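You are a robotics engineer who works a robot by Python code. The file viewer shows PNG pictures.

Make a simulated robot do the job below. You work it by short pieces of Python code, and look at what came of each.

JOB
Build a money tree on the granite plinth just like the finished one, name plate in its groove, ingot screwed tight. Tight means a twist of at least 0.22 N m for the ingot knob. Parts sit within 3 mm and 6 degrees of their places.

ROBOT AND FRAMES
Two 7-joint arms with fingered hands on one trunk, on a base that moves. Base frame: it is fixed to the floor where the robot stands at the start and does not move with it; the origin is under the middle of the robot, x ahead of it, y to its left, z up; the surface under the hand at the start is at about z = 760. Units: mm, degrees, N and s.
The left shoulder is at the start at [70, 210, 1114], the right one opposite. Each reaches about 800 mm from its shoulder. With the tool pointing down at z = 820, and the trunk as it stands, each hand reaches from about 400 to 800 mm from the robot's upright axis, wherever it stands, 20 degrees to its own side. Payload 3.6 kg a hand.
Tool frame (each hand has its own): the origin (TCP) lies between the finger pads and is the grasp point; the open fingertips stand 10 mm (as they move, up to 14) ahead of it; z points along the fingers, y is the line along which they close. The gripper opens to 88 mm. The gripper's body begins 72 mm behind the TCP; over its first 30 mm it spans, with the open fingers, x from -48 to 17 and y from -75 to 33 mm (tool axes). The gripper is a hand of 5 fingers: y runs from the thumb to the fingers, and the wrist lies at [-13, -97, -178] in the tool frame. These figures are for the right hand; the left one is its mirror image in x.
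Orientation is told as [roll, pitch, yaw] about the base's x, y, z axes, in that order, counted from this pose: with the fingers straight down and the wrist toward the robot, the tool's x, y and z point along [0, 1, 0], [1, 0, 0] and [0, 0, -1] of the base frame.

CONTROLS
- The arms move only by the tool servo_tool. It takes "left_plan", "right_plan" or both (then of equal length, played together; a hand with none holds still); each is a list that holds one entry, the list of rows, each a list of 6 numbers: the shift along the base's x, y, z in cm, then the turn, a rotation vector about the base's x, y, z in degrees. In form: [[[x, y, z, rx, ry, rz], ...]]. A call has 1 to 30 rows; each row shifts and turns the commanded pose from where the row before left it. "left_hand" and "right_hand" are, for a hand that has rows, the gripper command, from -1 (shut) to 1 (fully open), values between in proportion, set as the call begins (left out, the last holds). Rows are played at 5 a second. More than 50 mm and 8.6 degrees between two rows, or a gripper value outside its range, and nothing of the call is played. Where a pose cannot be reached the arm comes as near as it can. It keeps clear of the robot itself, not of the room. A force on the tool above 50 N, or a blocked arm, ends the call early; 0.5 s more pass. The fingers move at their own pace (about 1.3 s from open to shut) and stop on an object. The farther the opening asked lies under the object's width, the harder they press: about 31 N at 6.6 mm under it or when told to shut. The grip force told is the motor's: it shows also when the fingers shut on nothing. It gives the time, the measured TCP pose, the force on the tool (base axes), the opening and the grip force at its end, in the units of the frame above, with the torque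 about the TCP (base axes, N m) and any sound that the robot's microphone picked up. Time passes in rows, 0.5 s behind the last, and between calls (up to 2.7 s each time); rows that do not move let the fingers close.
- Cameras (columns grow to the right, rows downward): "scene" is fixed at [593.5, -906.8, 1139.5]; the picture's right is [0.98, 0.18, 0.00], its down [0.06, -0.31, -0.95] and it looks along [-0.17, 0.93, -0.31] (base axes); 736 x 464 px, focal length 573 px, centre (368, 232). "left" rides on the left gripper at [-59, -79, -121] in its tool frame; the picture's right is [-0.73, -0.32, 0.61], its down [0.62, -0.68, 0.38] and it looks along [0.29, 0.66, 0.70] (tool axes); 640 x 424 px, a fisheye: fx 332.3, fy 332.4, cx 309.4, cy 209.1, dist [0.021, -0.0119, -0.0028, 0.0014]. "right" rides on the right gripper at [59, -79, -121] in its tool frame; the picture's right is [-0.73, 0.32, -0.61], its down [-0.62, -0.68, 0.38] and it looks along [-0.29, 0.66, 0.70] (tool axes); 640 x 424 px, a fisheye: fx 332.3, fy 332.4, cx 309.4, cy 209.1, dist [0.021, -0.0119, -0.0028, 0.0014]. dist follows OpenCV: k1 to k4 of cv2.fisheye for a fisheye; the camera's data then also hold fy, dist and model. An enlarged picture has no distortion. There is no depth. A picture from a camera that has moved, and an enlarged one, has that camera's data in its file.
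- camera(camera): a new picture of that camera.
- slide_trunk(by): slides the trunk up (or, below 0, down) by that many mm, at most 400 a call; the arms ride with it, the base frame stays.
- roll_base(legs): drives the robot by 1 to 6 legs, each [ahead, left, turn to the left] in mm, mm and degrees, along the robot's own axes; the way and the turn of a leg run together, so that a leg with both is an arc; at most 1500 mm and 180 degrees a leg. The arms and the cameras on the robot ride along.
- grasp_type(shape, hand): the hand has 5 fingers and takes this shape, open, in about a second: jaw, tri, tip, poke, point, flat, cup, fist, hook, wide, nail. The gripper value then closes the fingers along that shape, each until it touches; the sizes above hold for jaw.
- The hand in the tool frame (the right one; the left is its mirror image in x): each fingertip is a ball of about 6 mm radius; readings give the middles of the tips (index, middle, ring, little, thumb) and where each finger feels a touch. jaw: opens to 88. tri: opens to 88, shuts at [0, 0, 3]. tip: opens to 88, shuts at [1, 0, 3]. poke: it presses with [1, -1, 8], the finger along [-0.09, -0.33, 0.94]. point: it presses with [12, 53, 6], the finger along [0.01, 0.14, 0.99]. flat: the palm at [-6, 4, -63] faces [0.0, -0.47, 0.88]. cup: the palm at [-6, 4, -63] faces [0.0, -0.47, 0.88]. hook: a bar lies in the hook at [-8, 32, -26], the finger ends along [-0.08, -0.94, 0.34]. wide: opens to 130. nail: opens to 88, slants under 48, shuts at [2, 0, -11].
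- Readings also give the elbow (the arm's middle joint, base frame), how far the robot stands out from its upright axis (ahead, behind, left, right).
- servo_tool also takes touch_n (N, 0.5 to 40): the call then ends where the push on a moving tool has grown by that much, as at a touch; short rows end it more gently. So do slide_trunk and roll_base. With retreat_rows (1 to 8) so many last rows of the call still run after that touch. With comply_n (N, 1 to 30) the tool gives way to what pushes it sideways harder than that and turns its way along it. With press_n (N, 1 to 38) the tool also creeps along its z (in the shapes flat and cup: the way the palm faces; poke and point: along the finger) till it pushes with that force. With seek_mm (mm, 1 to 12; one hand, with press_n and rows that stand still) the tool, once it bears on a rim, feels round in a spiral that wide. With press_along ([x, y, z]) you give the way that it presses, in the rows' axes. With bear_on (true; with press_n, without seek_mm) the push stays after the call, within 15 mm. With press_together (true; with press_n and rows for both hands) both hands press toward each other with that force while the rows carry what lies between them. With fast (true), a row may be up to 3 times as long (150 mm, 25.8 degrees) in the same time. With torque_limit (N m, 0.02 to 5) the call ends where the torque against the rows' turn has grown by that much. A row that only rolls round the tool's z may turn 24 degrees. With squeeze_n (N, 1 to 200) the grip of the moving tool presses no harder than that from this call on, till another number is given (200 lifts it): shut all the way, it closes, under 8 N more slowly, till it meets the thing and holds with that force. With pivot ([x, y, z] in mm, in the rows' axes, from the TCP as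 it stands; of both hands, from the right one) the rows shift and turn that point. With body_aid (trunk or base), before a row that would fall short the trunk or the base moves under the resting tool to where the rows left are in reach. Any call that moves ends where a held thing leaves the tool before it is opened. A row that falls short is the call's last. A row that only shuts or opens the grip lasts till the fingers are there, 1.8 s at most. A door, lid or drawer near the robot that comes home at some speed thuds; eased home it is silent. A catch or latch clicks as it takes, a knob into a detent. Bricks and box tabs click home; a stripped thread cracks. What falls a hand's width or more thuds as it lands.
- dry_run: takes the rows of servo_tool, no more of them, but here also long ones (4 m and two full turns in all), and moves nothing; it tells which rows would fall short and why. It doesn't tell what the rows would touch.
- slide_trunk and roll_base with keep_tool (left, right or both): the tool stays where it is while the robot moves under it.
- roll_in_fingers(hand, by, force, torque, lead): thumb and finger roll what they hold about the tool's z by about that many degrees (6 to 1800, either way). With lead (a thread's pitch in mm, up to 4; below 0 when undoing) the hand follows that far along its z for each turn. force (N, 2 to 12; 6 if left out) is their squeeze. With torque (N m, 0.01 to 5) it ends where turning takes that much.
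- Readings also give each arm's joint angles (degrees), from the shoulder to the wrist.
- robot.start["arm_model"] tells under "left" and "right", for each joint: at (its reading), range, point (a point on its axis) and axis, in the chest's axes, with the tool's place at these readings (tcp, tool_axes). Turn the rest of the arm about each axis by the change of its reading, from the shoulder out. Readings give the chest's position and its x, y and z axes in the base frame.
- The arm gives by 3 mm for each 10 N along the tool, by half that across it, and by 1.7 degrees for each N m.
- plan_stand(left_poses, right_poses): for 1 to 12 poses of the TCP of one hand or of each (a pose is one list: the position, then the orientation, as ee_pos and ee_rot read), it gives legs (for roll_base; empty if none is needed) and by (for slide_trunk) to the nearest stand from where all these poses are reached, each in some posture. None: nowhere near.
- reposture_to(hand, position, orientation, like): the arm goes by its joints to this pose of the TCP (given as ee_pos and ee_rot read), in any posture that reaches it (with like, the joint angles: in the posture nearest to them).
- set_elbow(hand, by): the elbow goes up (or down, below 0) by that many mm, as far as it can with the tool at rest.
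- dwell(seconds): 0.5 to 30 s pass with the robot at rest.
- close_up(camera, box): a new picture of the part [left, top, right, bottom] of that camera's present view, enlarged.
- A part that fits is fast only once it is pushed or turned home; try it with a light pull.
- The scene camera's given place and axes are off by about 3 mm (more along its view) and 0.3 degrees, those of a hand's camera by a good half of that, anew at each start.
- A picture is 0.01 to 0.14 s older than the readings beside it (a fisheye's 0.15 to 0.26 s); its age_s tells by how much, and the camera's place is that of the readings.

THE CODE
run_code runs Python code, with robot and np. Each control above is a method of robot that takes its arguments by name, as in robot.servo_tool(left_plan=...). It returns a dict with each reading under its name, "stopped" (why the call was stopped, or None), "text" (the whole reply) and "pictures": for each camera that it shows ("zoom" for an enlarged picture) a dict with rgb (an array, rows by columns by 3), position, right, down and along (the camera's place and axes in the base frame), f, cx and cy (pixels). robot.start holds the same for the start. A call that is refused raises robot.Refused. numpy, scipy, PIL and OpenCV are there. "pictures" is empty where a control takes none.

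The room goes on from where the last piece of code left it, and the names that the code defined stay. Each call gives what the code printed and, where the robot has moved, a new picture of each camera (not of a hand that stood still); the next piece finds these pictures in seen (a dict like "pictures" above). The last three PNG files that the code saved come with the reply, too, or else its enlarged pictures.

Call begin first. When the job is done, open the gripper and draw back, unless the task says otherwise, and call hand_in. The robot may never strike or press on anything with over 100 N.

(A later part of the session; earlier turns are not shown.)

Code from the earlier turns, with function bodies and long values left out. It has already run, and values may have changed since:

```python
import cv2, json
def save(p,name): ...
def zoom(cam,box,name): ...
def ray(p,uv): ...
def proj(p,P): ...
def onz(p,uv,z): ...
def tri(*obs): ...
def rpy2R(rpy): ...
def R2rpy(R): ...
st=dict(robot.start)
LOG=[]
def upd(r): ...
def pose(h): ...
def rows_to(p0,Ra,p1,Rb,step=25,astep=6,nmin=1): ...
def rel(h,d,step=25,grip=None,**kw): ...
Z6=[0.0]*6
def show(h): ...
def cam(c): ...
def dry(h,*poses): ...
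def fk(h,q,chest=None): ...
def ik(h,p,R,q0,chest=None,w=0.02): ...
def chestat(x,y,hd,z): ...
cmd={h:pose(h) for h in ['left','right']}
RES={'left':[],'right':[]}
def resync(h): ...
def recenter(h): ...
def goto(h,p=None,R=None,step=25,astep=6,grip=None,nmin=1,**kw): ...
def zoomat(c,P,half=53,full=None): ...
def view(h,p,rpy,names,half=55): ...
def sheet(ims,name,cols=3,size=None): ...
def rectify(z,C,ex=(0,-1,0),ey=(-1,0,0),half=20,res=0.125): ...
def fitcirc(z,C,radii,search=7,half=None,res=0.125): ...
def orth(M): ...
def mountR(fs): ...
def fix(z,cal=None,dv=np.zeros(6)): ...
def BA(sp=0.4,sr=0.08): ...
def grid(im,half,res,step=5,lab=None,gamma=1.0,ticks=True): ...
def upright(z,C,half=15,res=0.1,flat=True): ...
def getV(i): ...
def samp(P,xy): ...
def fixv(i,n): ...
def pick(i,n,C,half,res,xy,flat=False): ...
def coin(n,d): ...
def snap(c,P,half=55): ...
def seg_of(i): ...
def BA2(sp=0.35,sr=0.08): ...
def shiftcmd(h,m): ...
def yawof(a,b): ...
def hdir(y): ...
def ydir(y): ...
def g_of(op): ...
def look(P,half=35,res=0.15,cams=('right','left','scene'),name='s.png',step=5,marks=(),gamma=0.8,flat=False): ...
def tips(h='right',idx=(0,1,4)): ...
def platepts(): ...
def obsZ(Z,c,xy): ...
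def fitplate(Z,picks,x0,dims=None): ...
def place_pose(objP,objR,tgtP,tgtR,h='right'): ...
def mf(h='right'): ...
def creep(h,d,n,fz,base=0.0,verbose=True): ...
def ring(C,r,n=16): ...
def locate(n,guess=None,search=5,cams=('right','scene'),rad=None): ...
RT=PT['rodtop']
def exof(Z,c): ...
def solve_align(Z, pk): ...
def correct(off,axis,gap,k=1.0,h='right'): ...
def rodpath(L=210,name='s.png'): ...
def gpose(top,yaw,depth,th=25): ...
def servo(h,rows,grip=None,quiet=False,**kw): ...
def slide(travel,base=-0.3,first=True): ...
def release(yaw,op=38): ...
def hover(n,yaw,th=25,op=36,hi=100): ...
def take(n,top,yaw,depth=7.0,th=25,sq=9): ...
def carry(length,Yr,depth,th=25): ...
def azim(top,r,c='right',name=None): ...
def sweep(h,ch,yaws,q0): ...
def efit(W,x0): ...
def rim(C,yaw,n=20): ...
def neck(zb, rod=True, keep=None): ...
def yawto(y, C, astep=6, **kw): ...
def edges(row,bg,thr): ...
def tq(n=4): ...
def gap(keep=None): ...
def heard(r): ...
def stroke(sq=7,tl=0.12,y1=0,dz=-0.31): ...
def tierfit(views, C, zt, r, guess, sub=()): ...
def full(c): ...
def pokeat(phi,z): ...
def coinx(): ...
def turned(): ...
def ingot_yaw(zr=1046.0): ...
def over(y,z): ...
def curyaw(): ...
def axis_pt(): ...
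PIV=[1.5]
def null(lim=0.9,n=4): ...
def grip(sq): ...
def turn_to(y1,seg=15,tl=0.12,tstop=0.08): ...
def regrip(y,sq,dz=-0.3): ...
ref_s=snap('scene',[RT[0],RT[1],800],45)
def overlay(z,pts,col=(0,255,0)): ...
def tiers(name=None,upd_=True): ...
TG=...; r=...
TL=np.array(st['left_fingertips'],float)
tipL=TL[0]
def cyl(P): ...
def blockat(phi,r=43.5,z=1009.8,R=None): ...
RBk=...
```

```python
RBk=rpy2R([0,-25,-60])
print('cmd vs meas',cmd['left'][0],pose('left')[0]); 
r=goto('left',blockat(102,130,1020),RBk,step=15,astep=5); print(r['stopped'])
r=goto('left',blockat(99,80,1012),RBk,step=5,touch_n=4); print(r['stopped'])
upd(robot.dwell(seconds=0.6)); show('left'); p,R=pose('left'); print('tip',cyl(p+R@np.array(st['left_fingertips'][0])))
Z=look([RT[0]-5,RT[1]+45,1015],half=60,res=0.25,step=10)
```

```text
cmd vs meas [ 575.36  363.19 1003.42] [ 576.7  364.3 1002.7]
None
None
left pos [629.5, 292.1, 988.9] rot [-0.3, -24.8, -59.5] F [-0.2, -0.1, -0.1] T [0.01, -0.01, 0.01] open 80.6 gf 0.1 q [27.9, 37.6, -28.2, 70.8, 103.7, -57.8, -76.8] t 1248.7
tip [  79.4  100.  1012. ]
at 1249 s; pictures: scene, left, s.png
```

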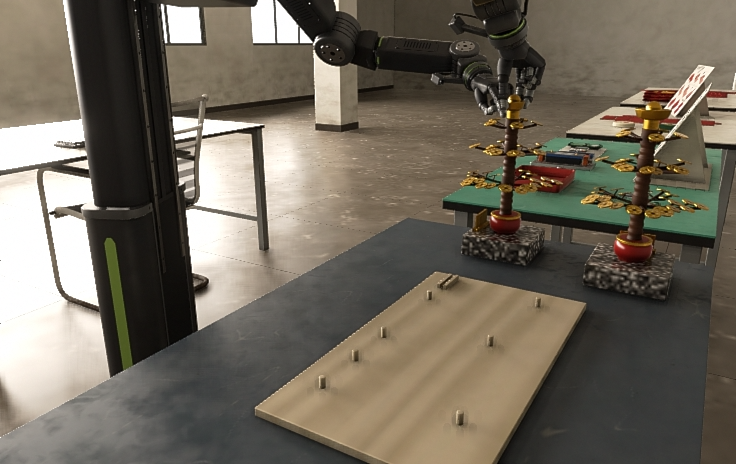

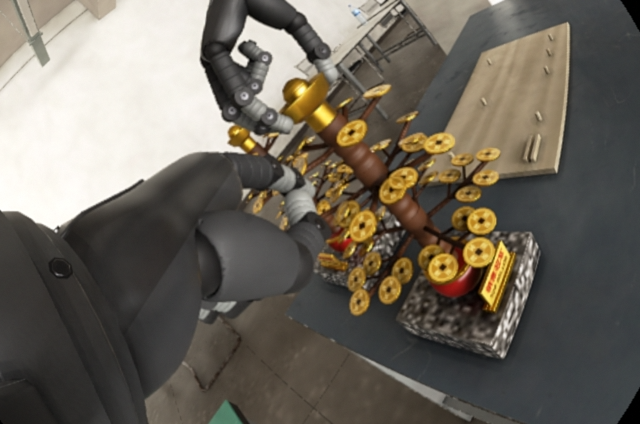

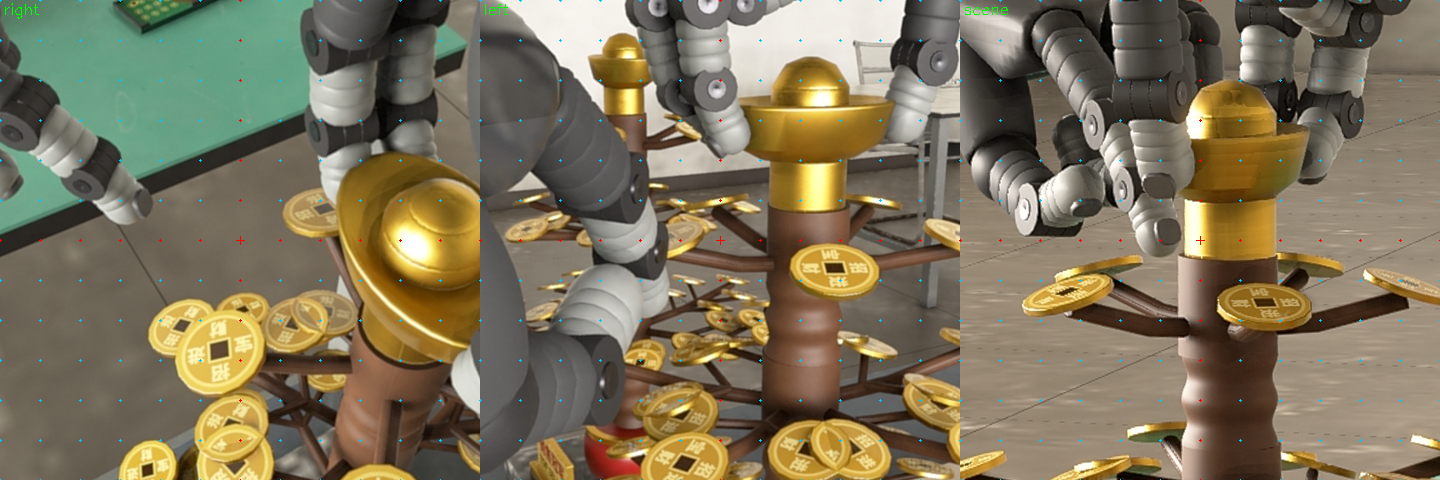

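```python
def tipnow():
    p,R=pose('left'); return cyl(p+R@np.array(st['left_fingertips'][0]))
r=goto('left',blockat(103,42.5,1008.5),RBk,step=4,touch_n=2.5); print(r['stopped']); upd(robot.dwell(seconds=0.6)); print(tipnow(),mf('left'),mf())
def block(phi):
    goto('left',blockat(phi,42.5,1008.5),RBk,step=1.0,quiet=True); upd(robot.dwell(seconds=0.8))
    print('phi',phi,'tip',tipnow(),'FL',mf('left'),'FR',mf(),'touch',st.get('left_touch', [ (k,v) for k,v in st.items() if 'touch' in k]))
block(110); tiers()
block(114); tiers('s.png')
Z=look([RT[0]-20,RT[1]+35,1012],half=40,res=0.17,step=10,name='t.png')
```

```text
None
[  41.8  102.  1009.8] [-0.23 -0.32 -0.18] [ 1.42 -0.41 -2.4 ]
phi 110 tip [  41.3  110.5 1009.1] FL [-0.11  0.26 -0.21] FR [ 2.05  0.01 -2.46] touch [('right_touch', [[6.2, 24.2, 2.5], [-5.9, 22.8, 3.2], None, None, [-0.2, -24.0, -0.9]])]
   tier 0 [66.5 67.  66.3] 66.5
   tier 1 [22.5 27.9 29.  29.8] 28.5
   tier 2 [63.  63.2 62.2] 63.0
phi 114 tip [  43.4  113.6 1008.4] FL [0.17 0.   0.01] FR [ 2.13 -0.21 -2.43] touch [[-17.5, 53.8, -0.2], None, None, None, None]
   tier 0 [63.8 66.6 67.3 66.3] 66.5
   tier 1 [22.7 28.2 29.4 30. ] 28.8
   tier 2 [63.  63.2 62.2] 63.0
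at 1257 s; pictures: scene, left, s.png, t.png
```

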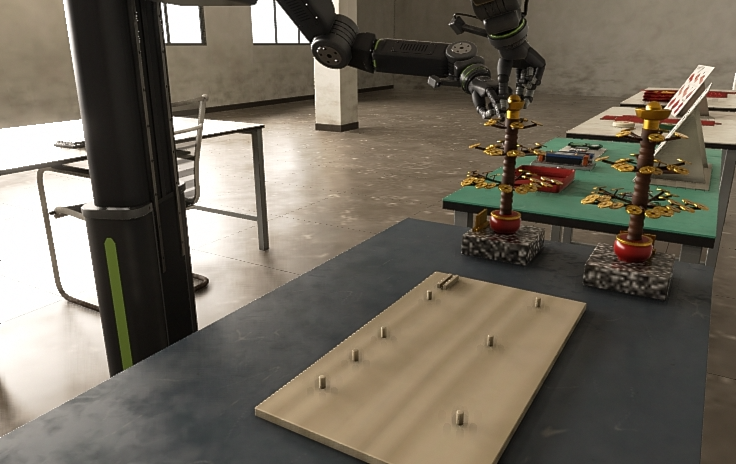

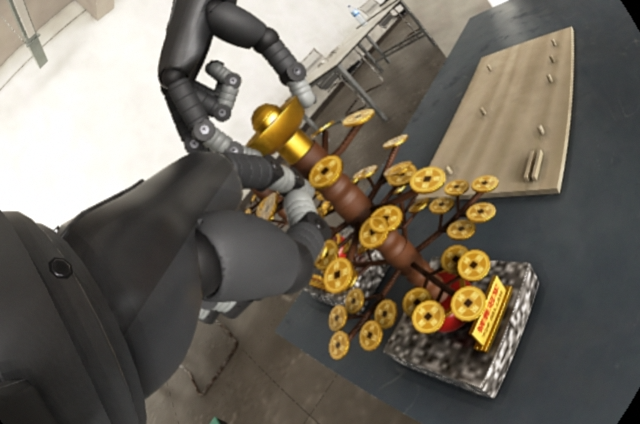

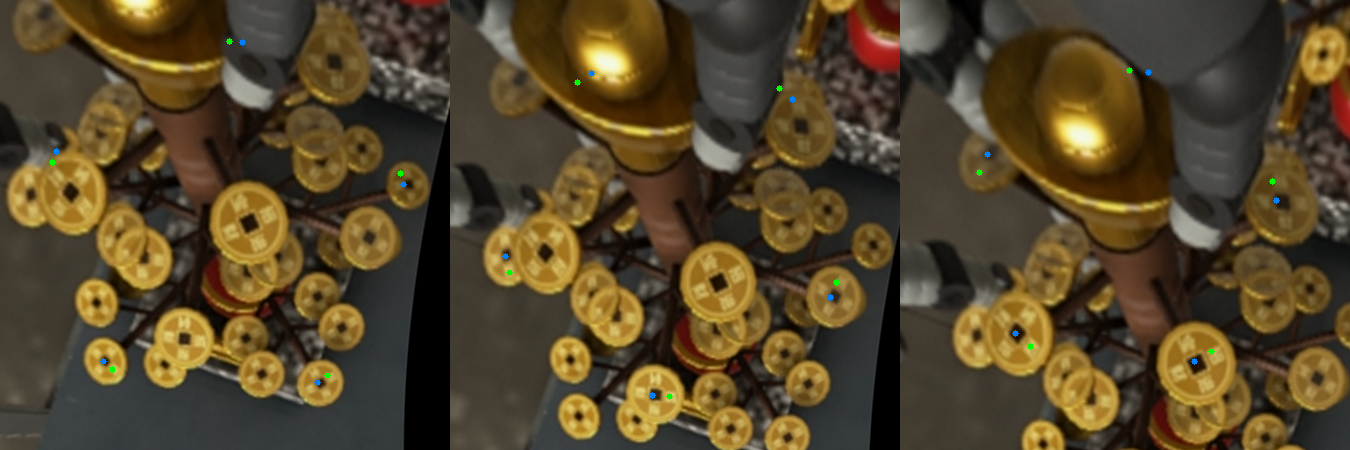

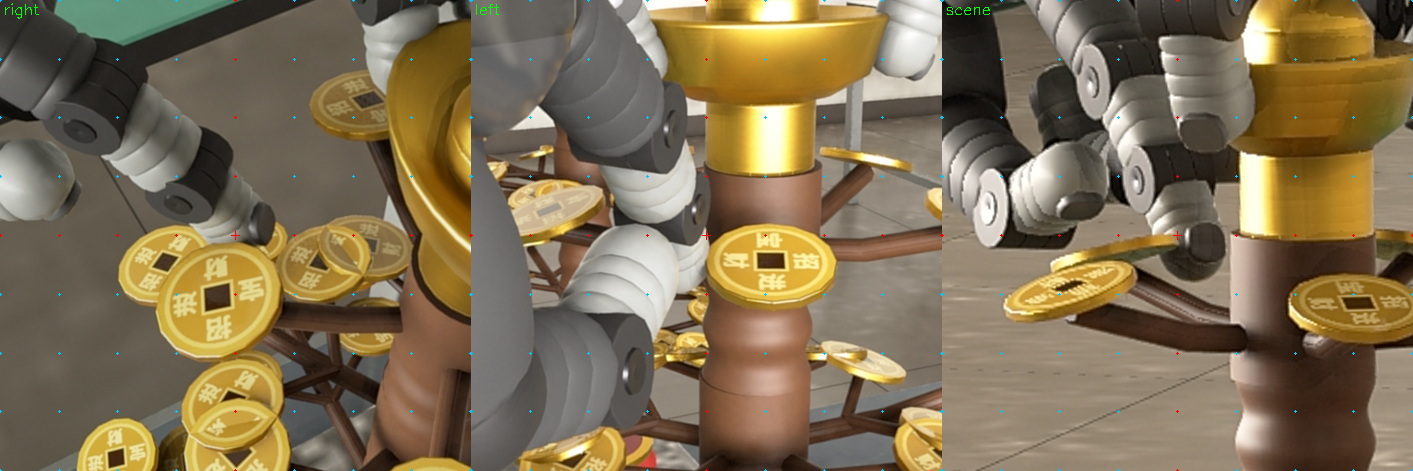

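```python
null(); rel('right',[0,0,-0.5]); upd(robot.dwell(seconds=0.8)); print('FR',mf())
for phi in (116.5,119,121.5):
    block(phi); tiers('s.png')
    if np.linalg.norm(mf('left'))>3.5: break
    TG=[TG[0]+0.7,TG[1]+1.3,TG[2]+2]
```

```text
FR [-1.36 -0.34 -0.4 ]
phi 116.5 tip [  41.7  118.6 1007.5] FL [ 0.07 -0.17  0.1 ] FR [-2.29  1.51 -3.25] touch [[-15.9, 53.7, -0.9], None, None, None, None]
   tier 0 [71.1 66.9 68.8] 68.8
   tier 1 [22.8 29.1 31.8 33.7 25.3] 29.1
   tier 2 [67.6 70.8 69.8] 69.8
phi 119 tip [  43.6  118.8 1008.6] FL [ 0.21 -0.13  0.16] FR [-2.19  3.12 -1.75] touch [[-15.9, 53.7, -0.9], None, None, None, None]
   tier 0 [72.5 68.4 70.6] 70.6
   tier 1 [29.4 34.5 36. ] 34.5
   tier 2 [71.2 76.5] 73.9
phi 121.5 tip [  42.6  120.9 1008.2] FL [-0.22 -0.06  0.01] FR [-2.11  2.67 -1.92] touch [[-15.9, 53.7, -0.9], None, None, None, None]
   tier 0 [69.5 71.4] 70.4
   tier 1 [31.3 35.9 36.8] 35.9
   tier 2 [73.  77.5] 75.3
at 1267 s; pictures: scene, right, left, s.png
```

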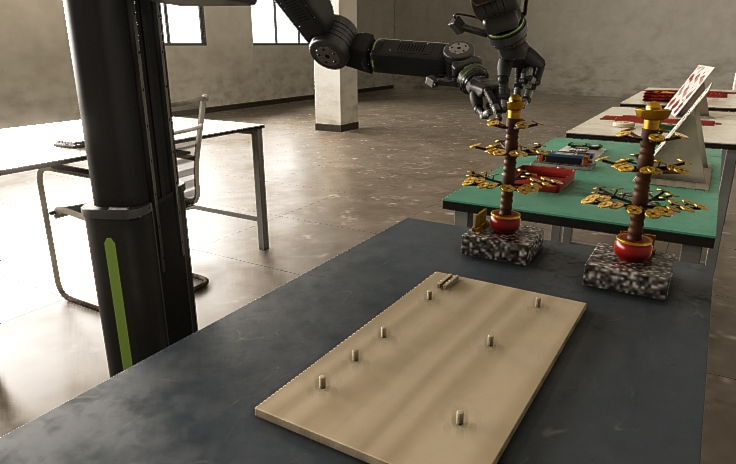

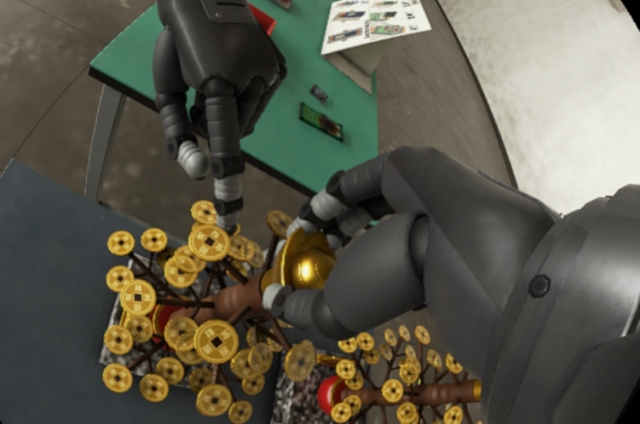

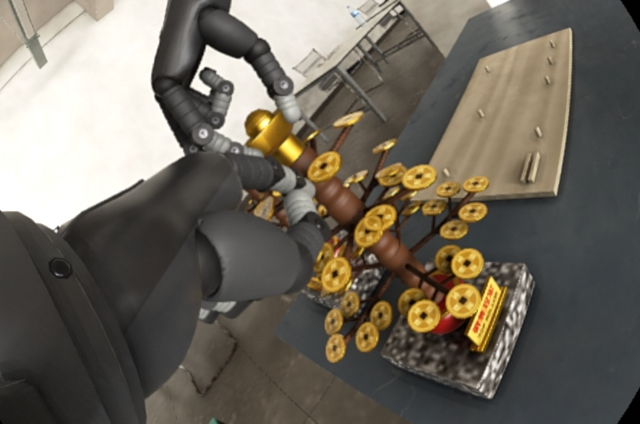

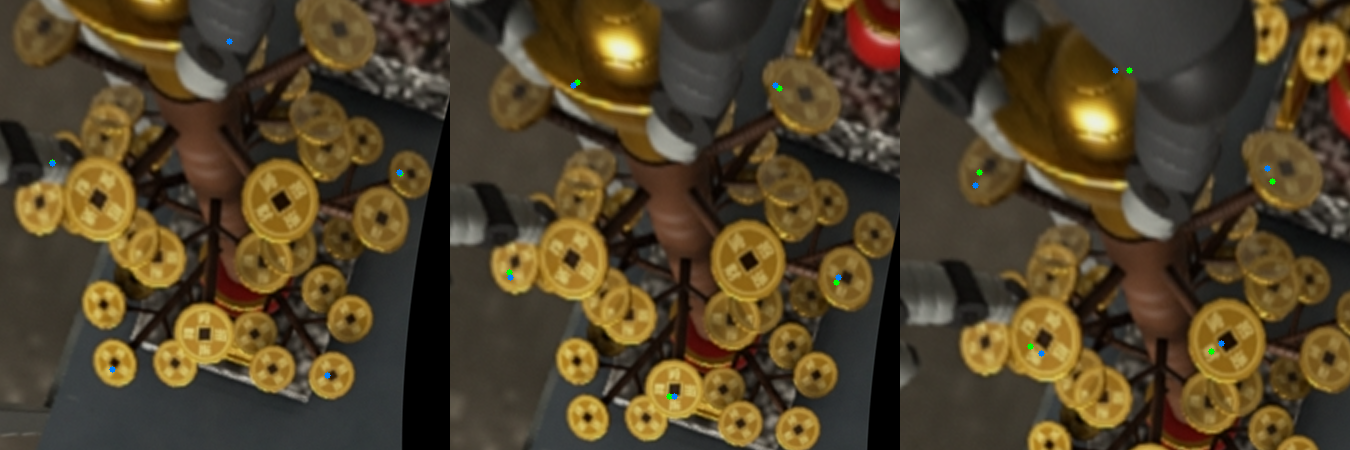

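```python
show('right'); print(st['right_fingertips'],st['right_touch'],cmd['right'][0],curyaw(),PIV)
def plinth(name='p.png'):
    z=snap('scene',[RT[0],RT[1],800],45); a=cv2.cvtColor(ref_s['rgb'].astype(np.uint8),cv2.COLOR_RGB2GRAY).astype(np.float32); b=cv2.cvtColor(z['rgb'].astype(np.uint8),cv2.COLOR_RGB2GRAY).astype(np.float32)
    out=[]
    for (u0,v0,u1,v1) in [(160,270,260,345),(370,320,480,395),(490,250,570,340),(215,135,280,215),(310,130,440,180)]:
        S=cv2.matchTemplate(b[v0-25:v1+25,u0-25:u1+25],a[v0:v1,u0:u1],cv2.TM_CCOEFF_NORMED); i=np.unravel_index(S.argmax(),S.shape); out.append((i[1]-25,i[0]-25,round(float(S.max()),2)))
    print('plinth shifts px (0.37 mm each):',[tuple(map(float,o)) for o in out])
    if name: sheet([ref_s,z],name,cols=2)
plinth()
Z=look([RT[0],RT[1],1030],half=45,res=0.19,step=10,name='t.png')
```

```text
right pos [657.3, 167.5, 1042.5] rot [0.3, 0.0, 54.8] F [-1.5, 3.2, -1.6] T [0.03, 0.02, -0.06] open 24.7 gf 15.9 q [85.8, 8.4, -112.9, 72.0, 77.2, -30.8, 25.2] t 1267.0
[[8.6, 19.0, 3.2], [-7.9, 19.1, 2.5], [-21.4, -2.7, -55.2], [-30.9, -4.7, -59.0], [5.3, -17.1, 2.1]] [[9.0, 19.0, 3.1], [-8.5, 19.8, 3.4], None, None, [4.1, -17.7, 0.1]] [ 658.    164.86 1042.2 ] 54.99999999999947 [0.4750000000000014]
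plinth shifts px (0.37 mm each): [(0.0, -1.0, 0.99), (1.0, 0.0, 1.0), (-2.0, 0.0, 0.87), (-1.0, -2.0, 0.87), (-1.0, -1.0, 0.98)]
at 1267 s; pictures: scene, p.png, t.png
```

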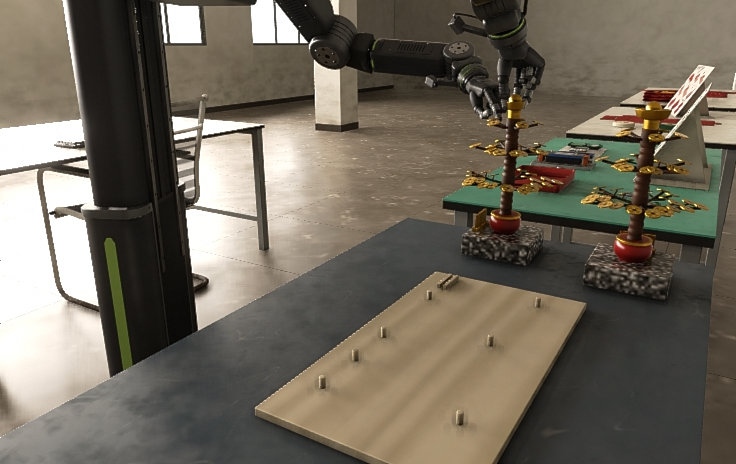

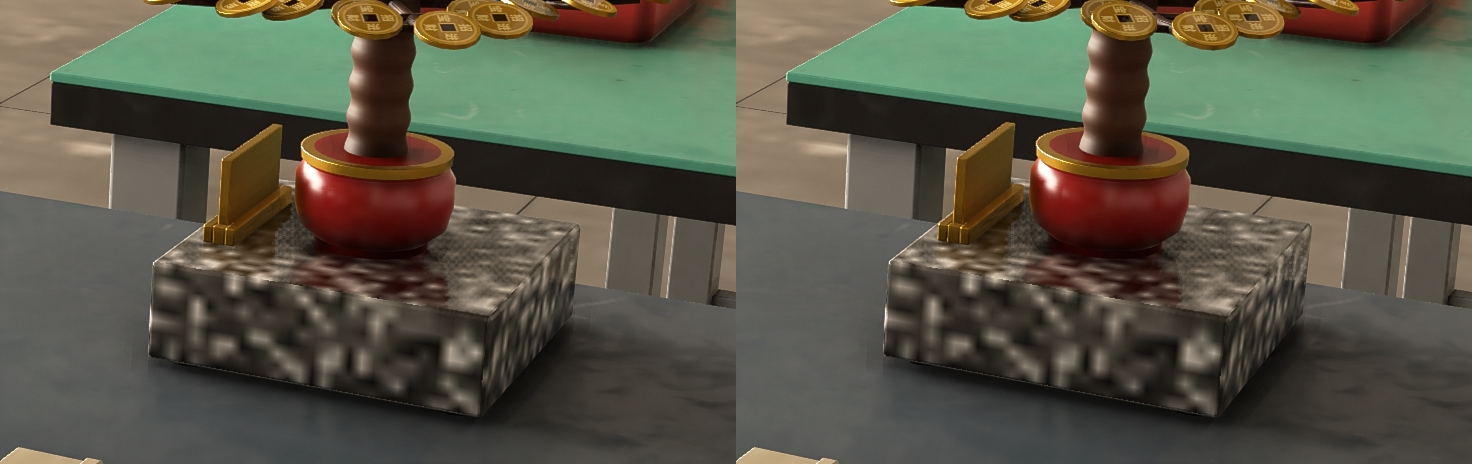

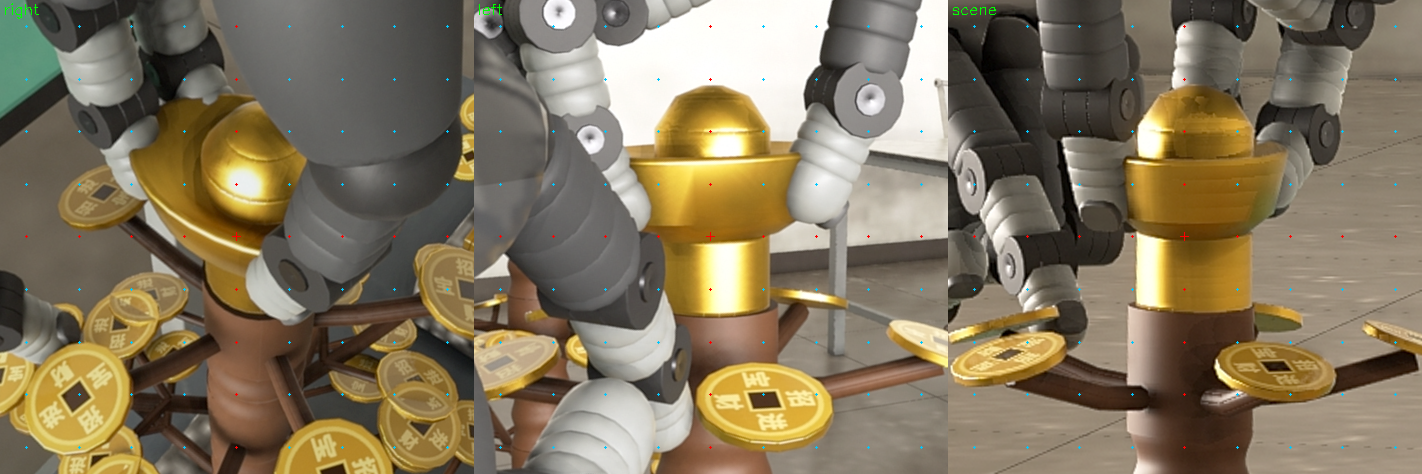

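```python
servo('right',[Z6]*6,grip=g_of(66)); show('right'); print(mf(),mf('left'))
plinth(None)
TG=[70,35,73]; tiers('s.png')
Z=look([RT[0],RT[1],1030],half=45,res=0.19,step=10,name='t.png')
print(cmd['right'][0],pose('right')[0],np.mean(RES['right'][-4:],0))
```

```text
right pos [656.0, 166.5, 1039.6] rot [0.3, -0.1, 54.9] F [-0.5, -0.3, 1.4] T [0.01, -0.01, 0.0] open 64.4 gf 0.0 q [85.5, 8.1, -112.8, 71.5, 77.2, -30.8, 24.9] t 1271.0
[-0.86  0.53 -0.96] [-0.11 -0.07 -0.19]
plinth shifts px (0.37 mm each): [(-1.0, 2.0, 0.99), (1.0, 0.0, 1.0), (-3.0, 0.0, 0.88), (-3.0, 0.0, 0.92), (-3.0, 1.0, 0.97)]
   tier 0 [70.4 71. ] 70.7
   tier 1 [33.9 36.3 36. ] 36.0
   tier 2 [75.4 75.2] 75.3
[ 658.    164.86 1042.2 ] [ 656.   166.5 1039.4] [-0.08  1.13  0.42  0.31  0.09 -0.15]
at 1272 s; pictures: scene, right, s.png, t.png
```

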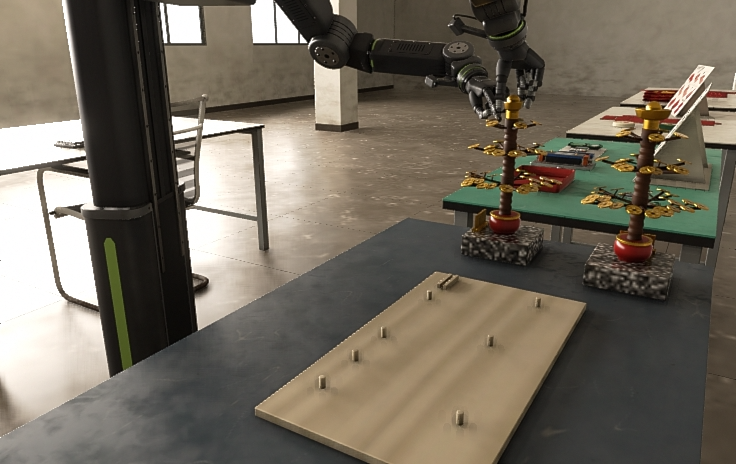

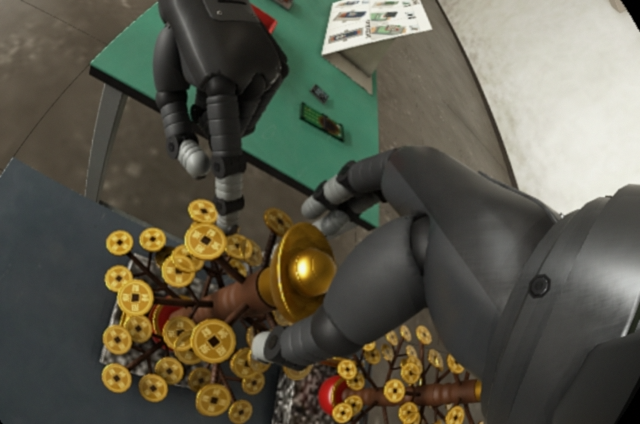

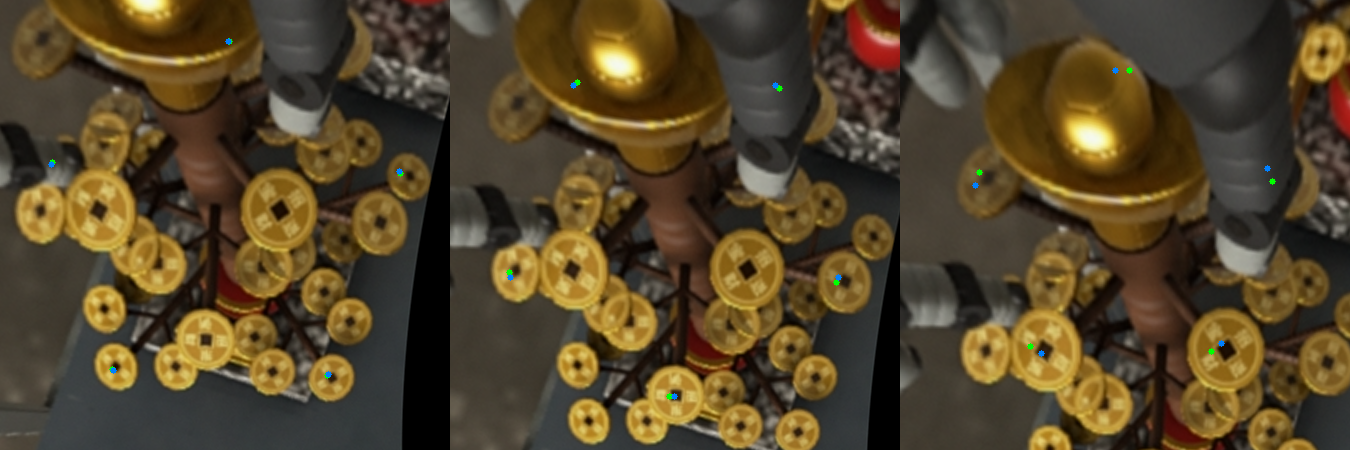

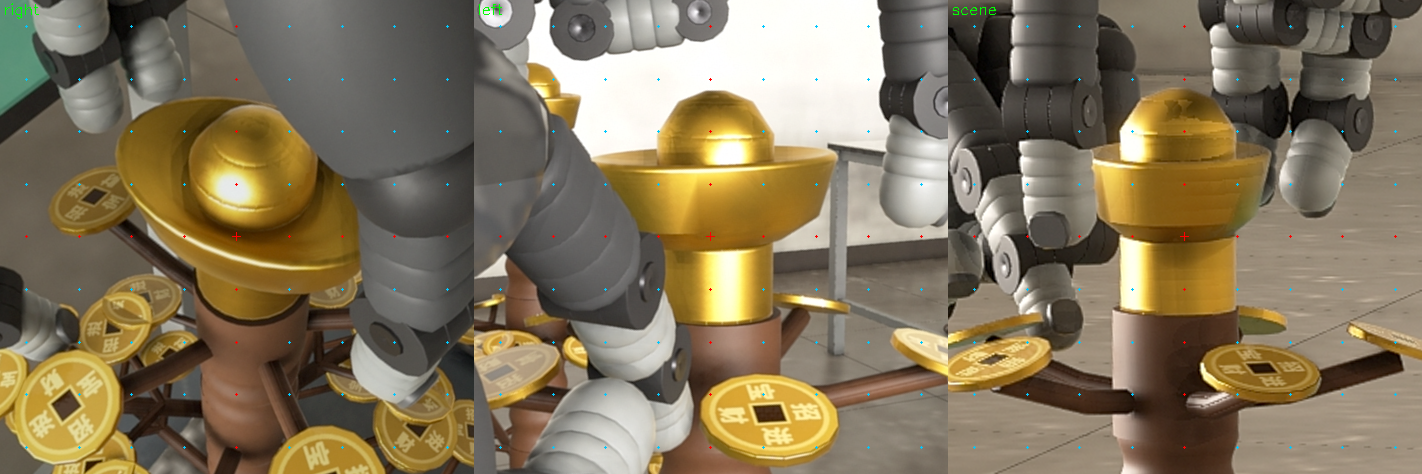

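```python
resync('right'); p,R=cmd['right']; cmd['right']=(p,rpy2R([0,0,55]))
def rimview(cands,name='s.png',zr=1046.3,C=None):
    C=np.array([RT[0],RT[1],zr]) if C is None else C
    z=snap('right',C,80); im,P=rectify(fix(z),C,half=35,res=0.15); n=len(im); c0=(n-1)/2; ims=[]
    for a in cands:
        o=im.copy(); t=np.radians(np.arange(0,360,10)); x=26*np.cos(t); y=17.5*np.sin(t); b=np.radians(a)
        for X,Y in zip(x*np.cos(b)-y*np.sin(b),x*np.sin(b)+y*np.cos(b)): cv2.circle(o,(int(c0-Y/0.15),int(c0-X/0.15)),2,(0,255,0),-1)
        cv2.putText(o,str(a),(5,20),0,0.7,(255,255,255),2); ims.append(o)
    sheet(ims,name,cols=len(ims))
rimview([68,76,84])
```

```text
at 1272 s; pictures: s.png
```

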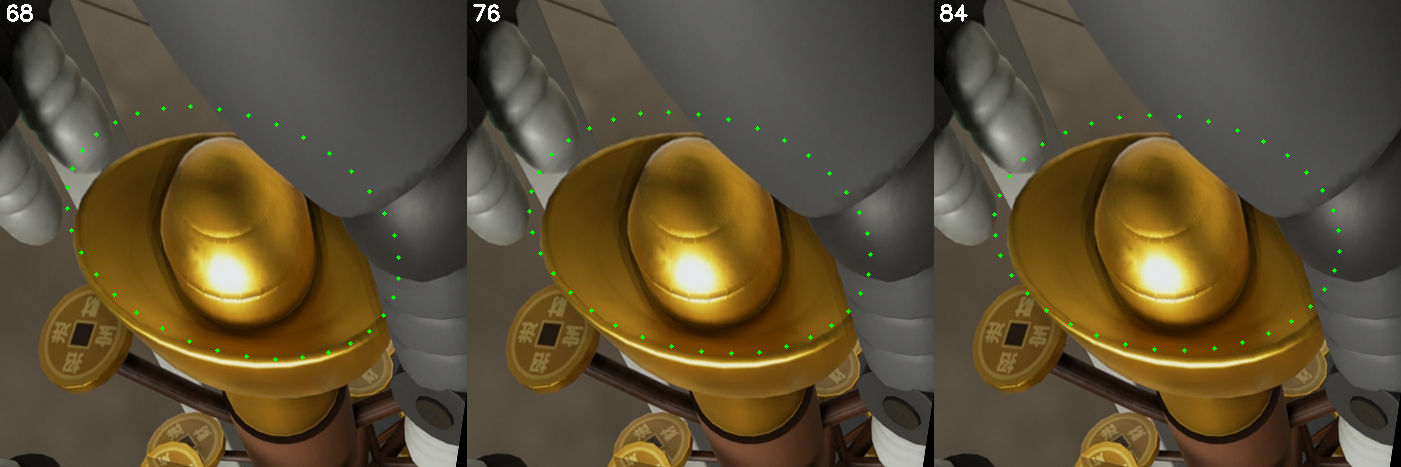

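```python
RT0=RT.copy(); RT=RT+np.array([-0.8,0.2,0])
goto('right',over(55,1042.3),rpy2R([0,0,55]),step=2)
yawto(79,np.array([RT[0],RT[1],1042.3]),astep=4); upd(robot.dwell(seconds=0.6)); show('right'); print('cmd',cmd['right'][0],'left tip',tipnow(),mf('left'))
Z=look([RT[0],RT[1],1035],half=50,res=0.21,step=10,name='t.png')
```

```text
right pos [657.5, 166.9, 1044.8] rot [0.4, 0.1, 79.1] F [0.6, 0.3, -0.6] T [0.03, -0.01, 0.01] open 64.4 gf 0.1 q [77.5, 7.4, -97.7, 58.9, 103.2, -42.2, -31.6] t 1274.7
cmd [ 657.26  167.74 1042.3 ] left tip [  43.2  122.1 1008.7] [-0.28  0.14  0.  ]
at 1275 s; pictures: scene, right, t.png
```

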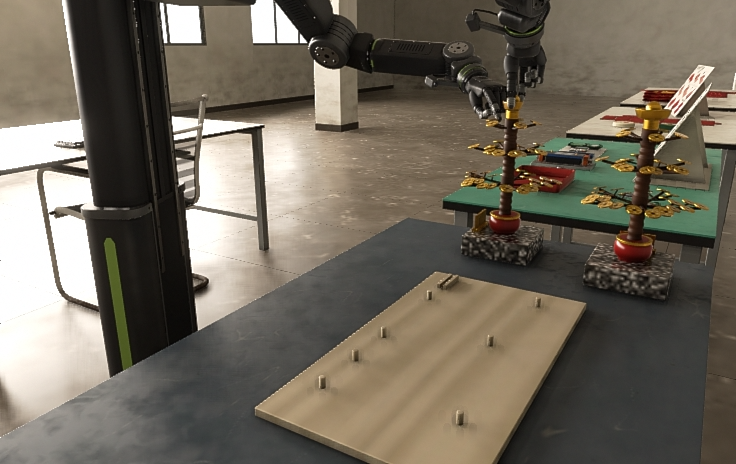

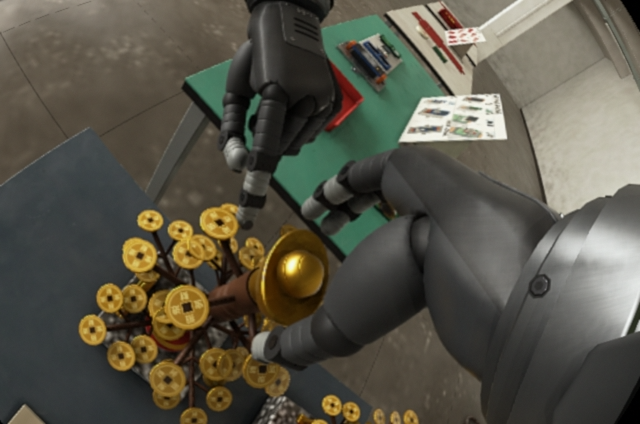

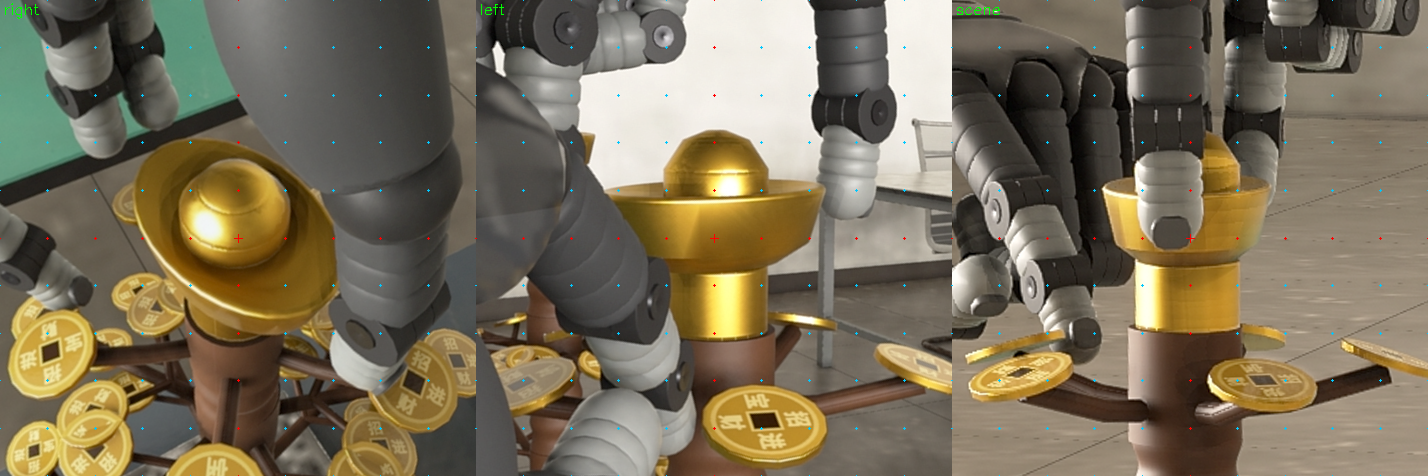

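```python
yawto(82,np.array([RT[0],RT[1],1042.3]),astep=3); rel('right',[0,0,-2.5]); upd(robot.dwell(seconds=0.5))
p,R=pose('right'); cmd['right']=(p,cmd['right'][1]); RES['right']=[]; print(p)
grip(8); null(); print(st['right_fingertips'],st['right_touch'])
def step(dy,tl=0.25,n=3):
    r=yawto(curyaw()-dy,axis_pt(),astep=2.5,torque_limit=tl,quiet=True); T=tq(n); F=mf(); FL=mf('left'); null()
    print(' yaw %.1f'%curyaw(),'F',F,'Tz %.3f'%T[2],'open',st['right_opening'],'thumb',st['right_fingertips'][4],'FL',FL,'ltouch',st['left_touch'][0],r['stopped'] or '',heard(r) or '')
    return T[2]
for i in range(3):
    t=step(12)
    if st['right_opening']<36 or t>0.2: break
tiers('s.png'); plinth(None)
```

```text
[ 657.6  168.5 1042.2]
grip: opening 40.4 gf 7.9 pivot 2.8 F [ 0.13 -0.43  0.06]
[[8.7, 23.3, 3.8], [-6.6, 24.4, 2.8], [-21.1, -5.5, -53.7], [-29.4, -6.0, -57.8], [0.1, -29.5, 2.2]] [[5.0, 20.5, 3.0], [-4.4, 21.0, 2.4], None, None, [0.7, -26.6, -2.1]]
 yaw 70.0 F [ 1.11 -2.45 -0.04] Tz 0.013 open 31.5 thumb [-0.5, -25.5, 1.8] FL [-0.08  0.22  0.42] ltouch [-15.9, 53.7, -0.9]  
   tier 0 [68.9 67.8] 68.4
   tier 1 [42.  32.5 32.2] 32.5
   tier 2 [71.3 68.8 68.3] 68.8
plinth shifts px (0.37 mm each): [(1.0, 2.0, 1.0), (3.0, 1.0, 1.0), (-1.0, 0.0, 0.89), (-1.0, 1.0, 0.91), (-1.0, 1.0, 0.99)]
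at 1288 s; pictures: scene, right, s.png
```

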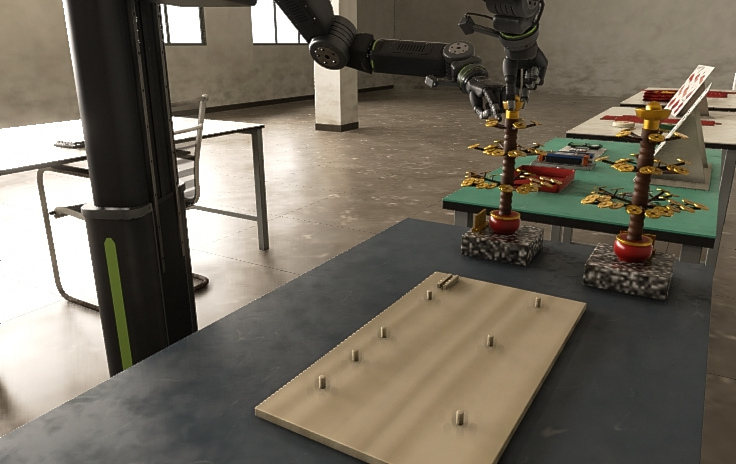

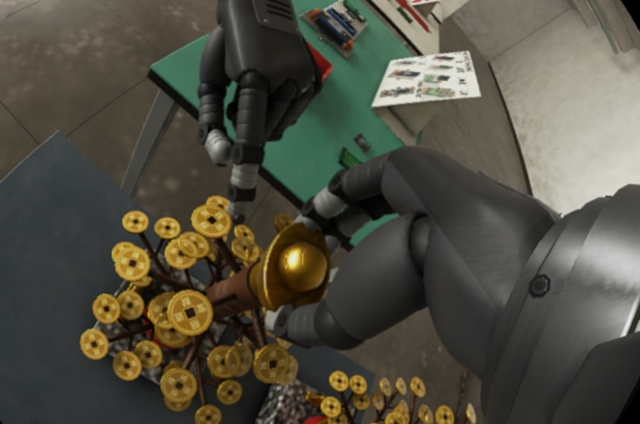

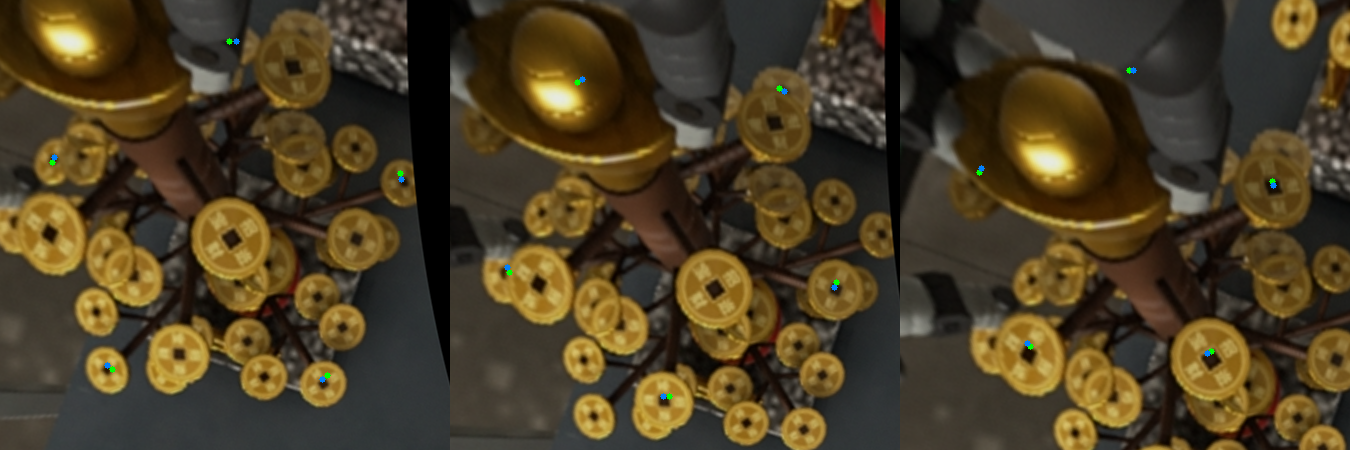

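```python
show('right'); print(st['right_fingertips'],st['right_touch'],cmd['right'][0],mf())
Z=look([RT[0],RT[1],1038],half=40,res=0.17,step=10,name='t.png')
rimview([50,60,70])
```

```text
right pos [660.1, 165.4, 1041.0] rot [0.0, -0.3, 70.2] F [1.1, -0.1, -3.2] T [0.06, -0.05, -0.02] open 31.5 gf 7.4 q [81.1, 8.8, -104.9, 64.7, 97.2, -34.8, -13.5] t 1288.3
[[8.0, 21.6, 2.6], [-8.2, 18.0, 3.5], [-22.1, -3.6, -54.5], [-31.2, -5.1, -60.6], [-0.5, -25.5, 1.8]] [[8.6, 22.0, 3.1], [-7.7, 17.1, 1.9], None, None, [0.3, -24.9, 0.0]] [ 659.33  166.17 1042.2 ] [ 1.33 -0.56 -2.78]
at 1289 s; pictures: scene, t.png, s.png
```

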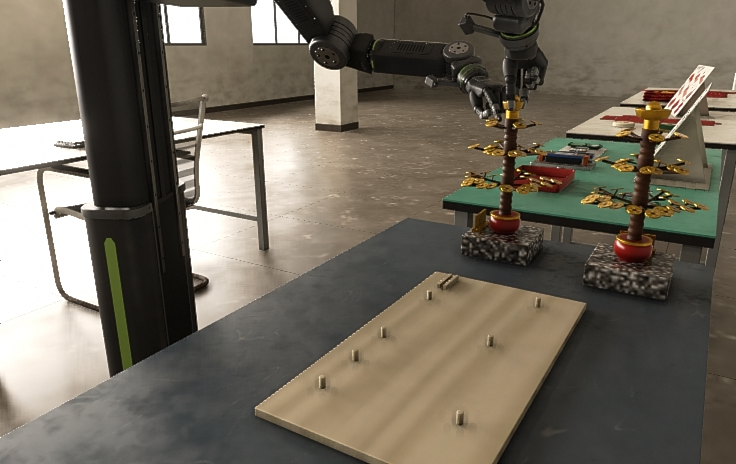

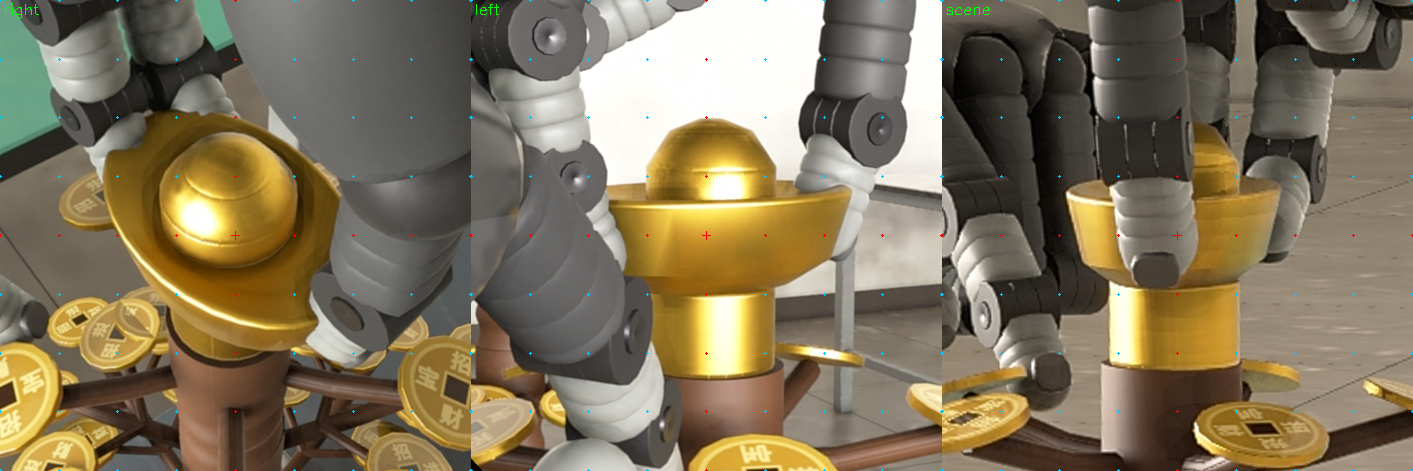

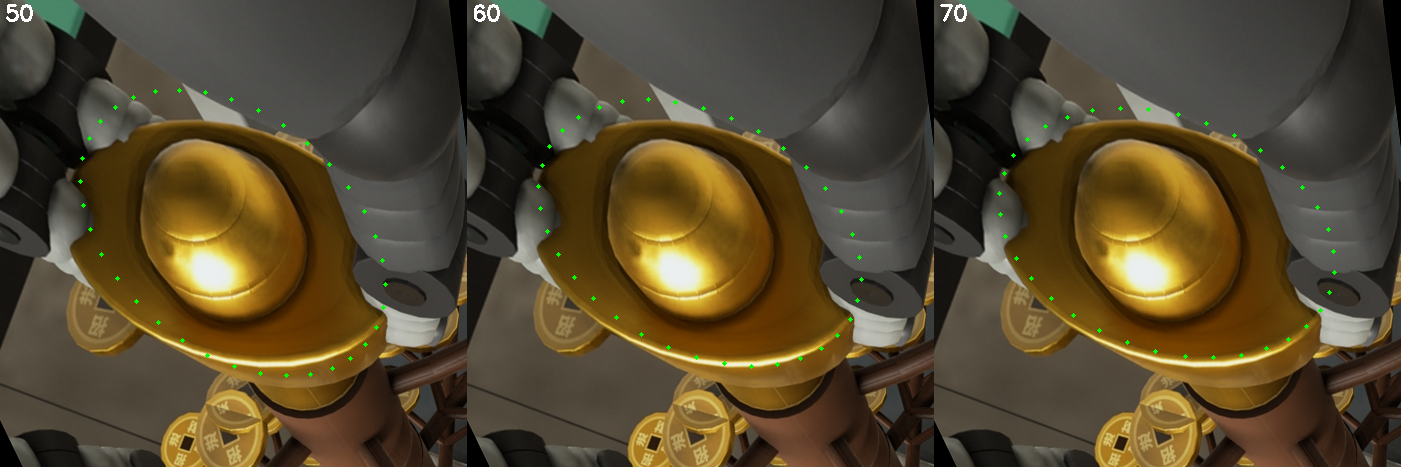

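```python
servo('right',[Z6]*6,grip=g_of(66)); show('right'); print(mf(),mf('left')); plinth(None)
print(len(LOG),type(LOG[-1]))
last=None
for e in LOG:
    if isinstance(e,dict) and e.get('clock',0)>760 and 'right_opening' in e:
        k=(round(e['right_opening']/1.5),round(e['right_ee_rot'][2]/20))
        if k!=last: print(e['clock'],e['right_ee_pos'],e['right_ee_rot'],e['right_opening'],e['right_finger_force'],e.get('right_touch'))
        last=k
```

```text
right pos [660.0, 165.5, 1042.8] rot [0.0, -0.3, 70.2] F [-0.3, 0.5, -0.2] T [-0.01, 0.0, -0.04] open 67.5 gf 0.1 q [81.1, 8.8, -104.8, 64.6, 97.3, -35.0, -13.5] t 1291.9
[ 0.28 -0.26 -0.94] [0.11 0.03 0.  ]
plinth shifts px (0.37 mm each): [(1.0, 2.0, 1.0), (3.0, 1.0, 1.0), (-1.0, 0.0, 0.89), (-1.0, 1.0, 0.91), (-1.0, 1.0, 0.99)]
Traceback (most recent call last):
  File "code120", line 2, in <module>
    print(len(LOG),type(LOG[-1]))
                        ~~~^^^^
IndexError: list index out of range
at 1292 s; pictures: scene, right, 1879_zoom.png
```

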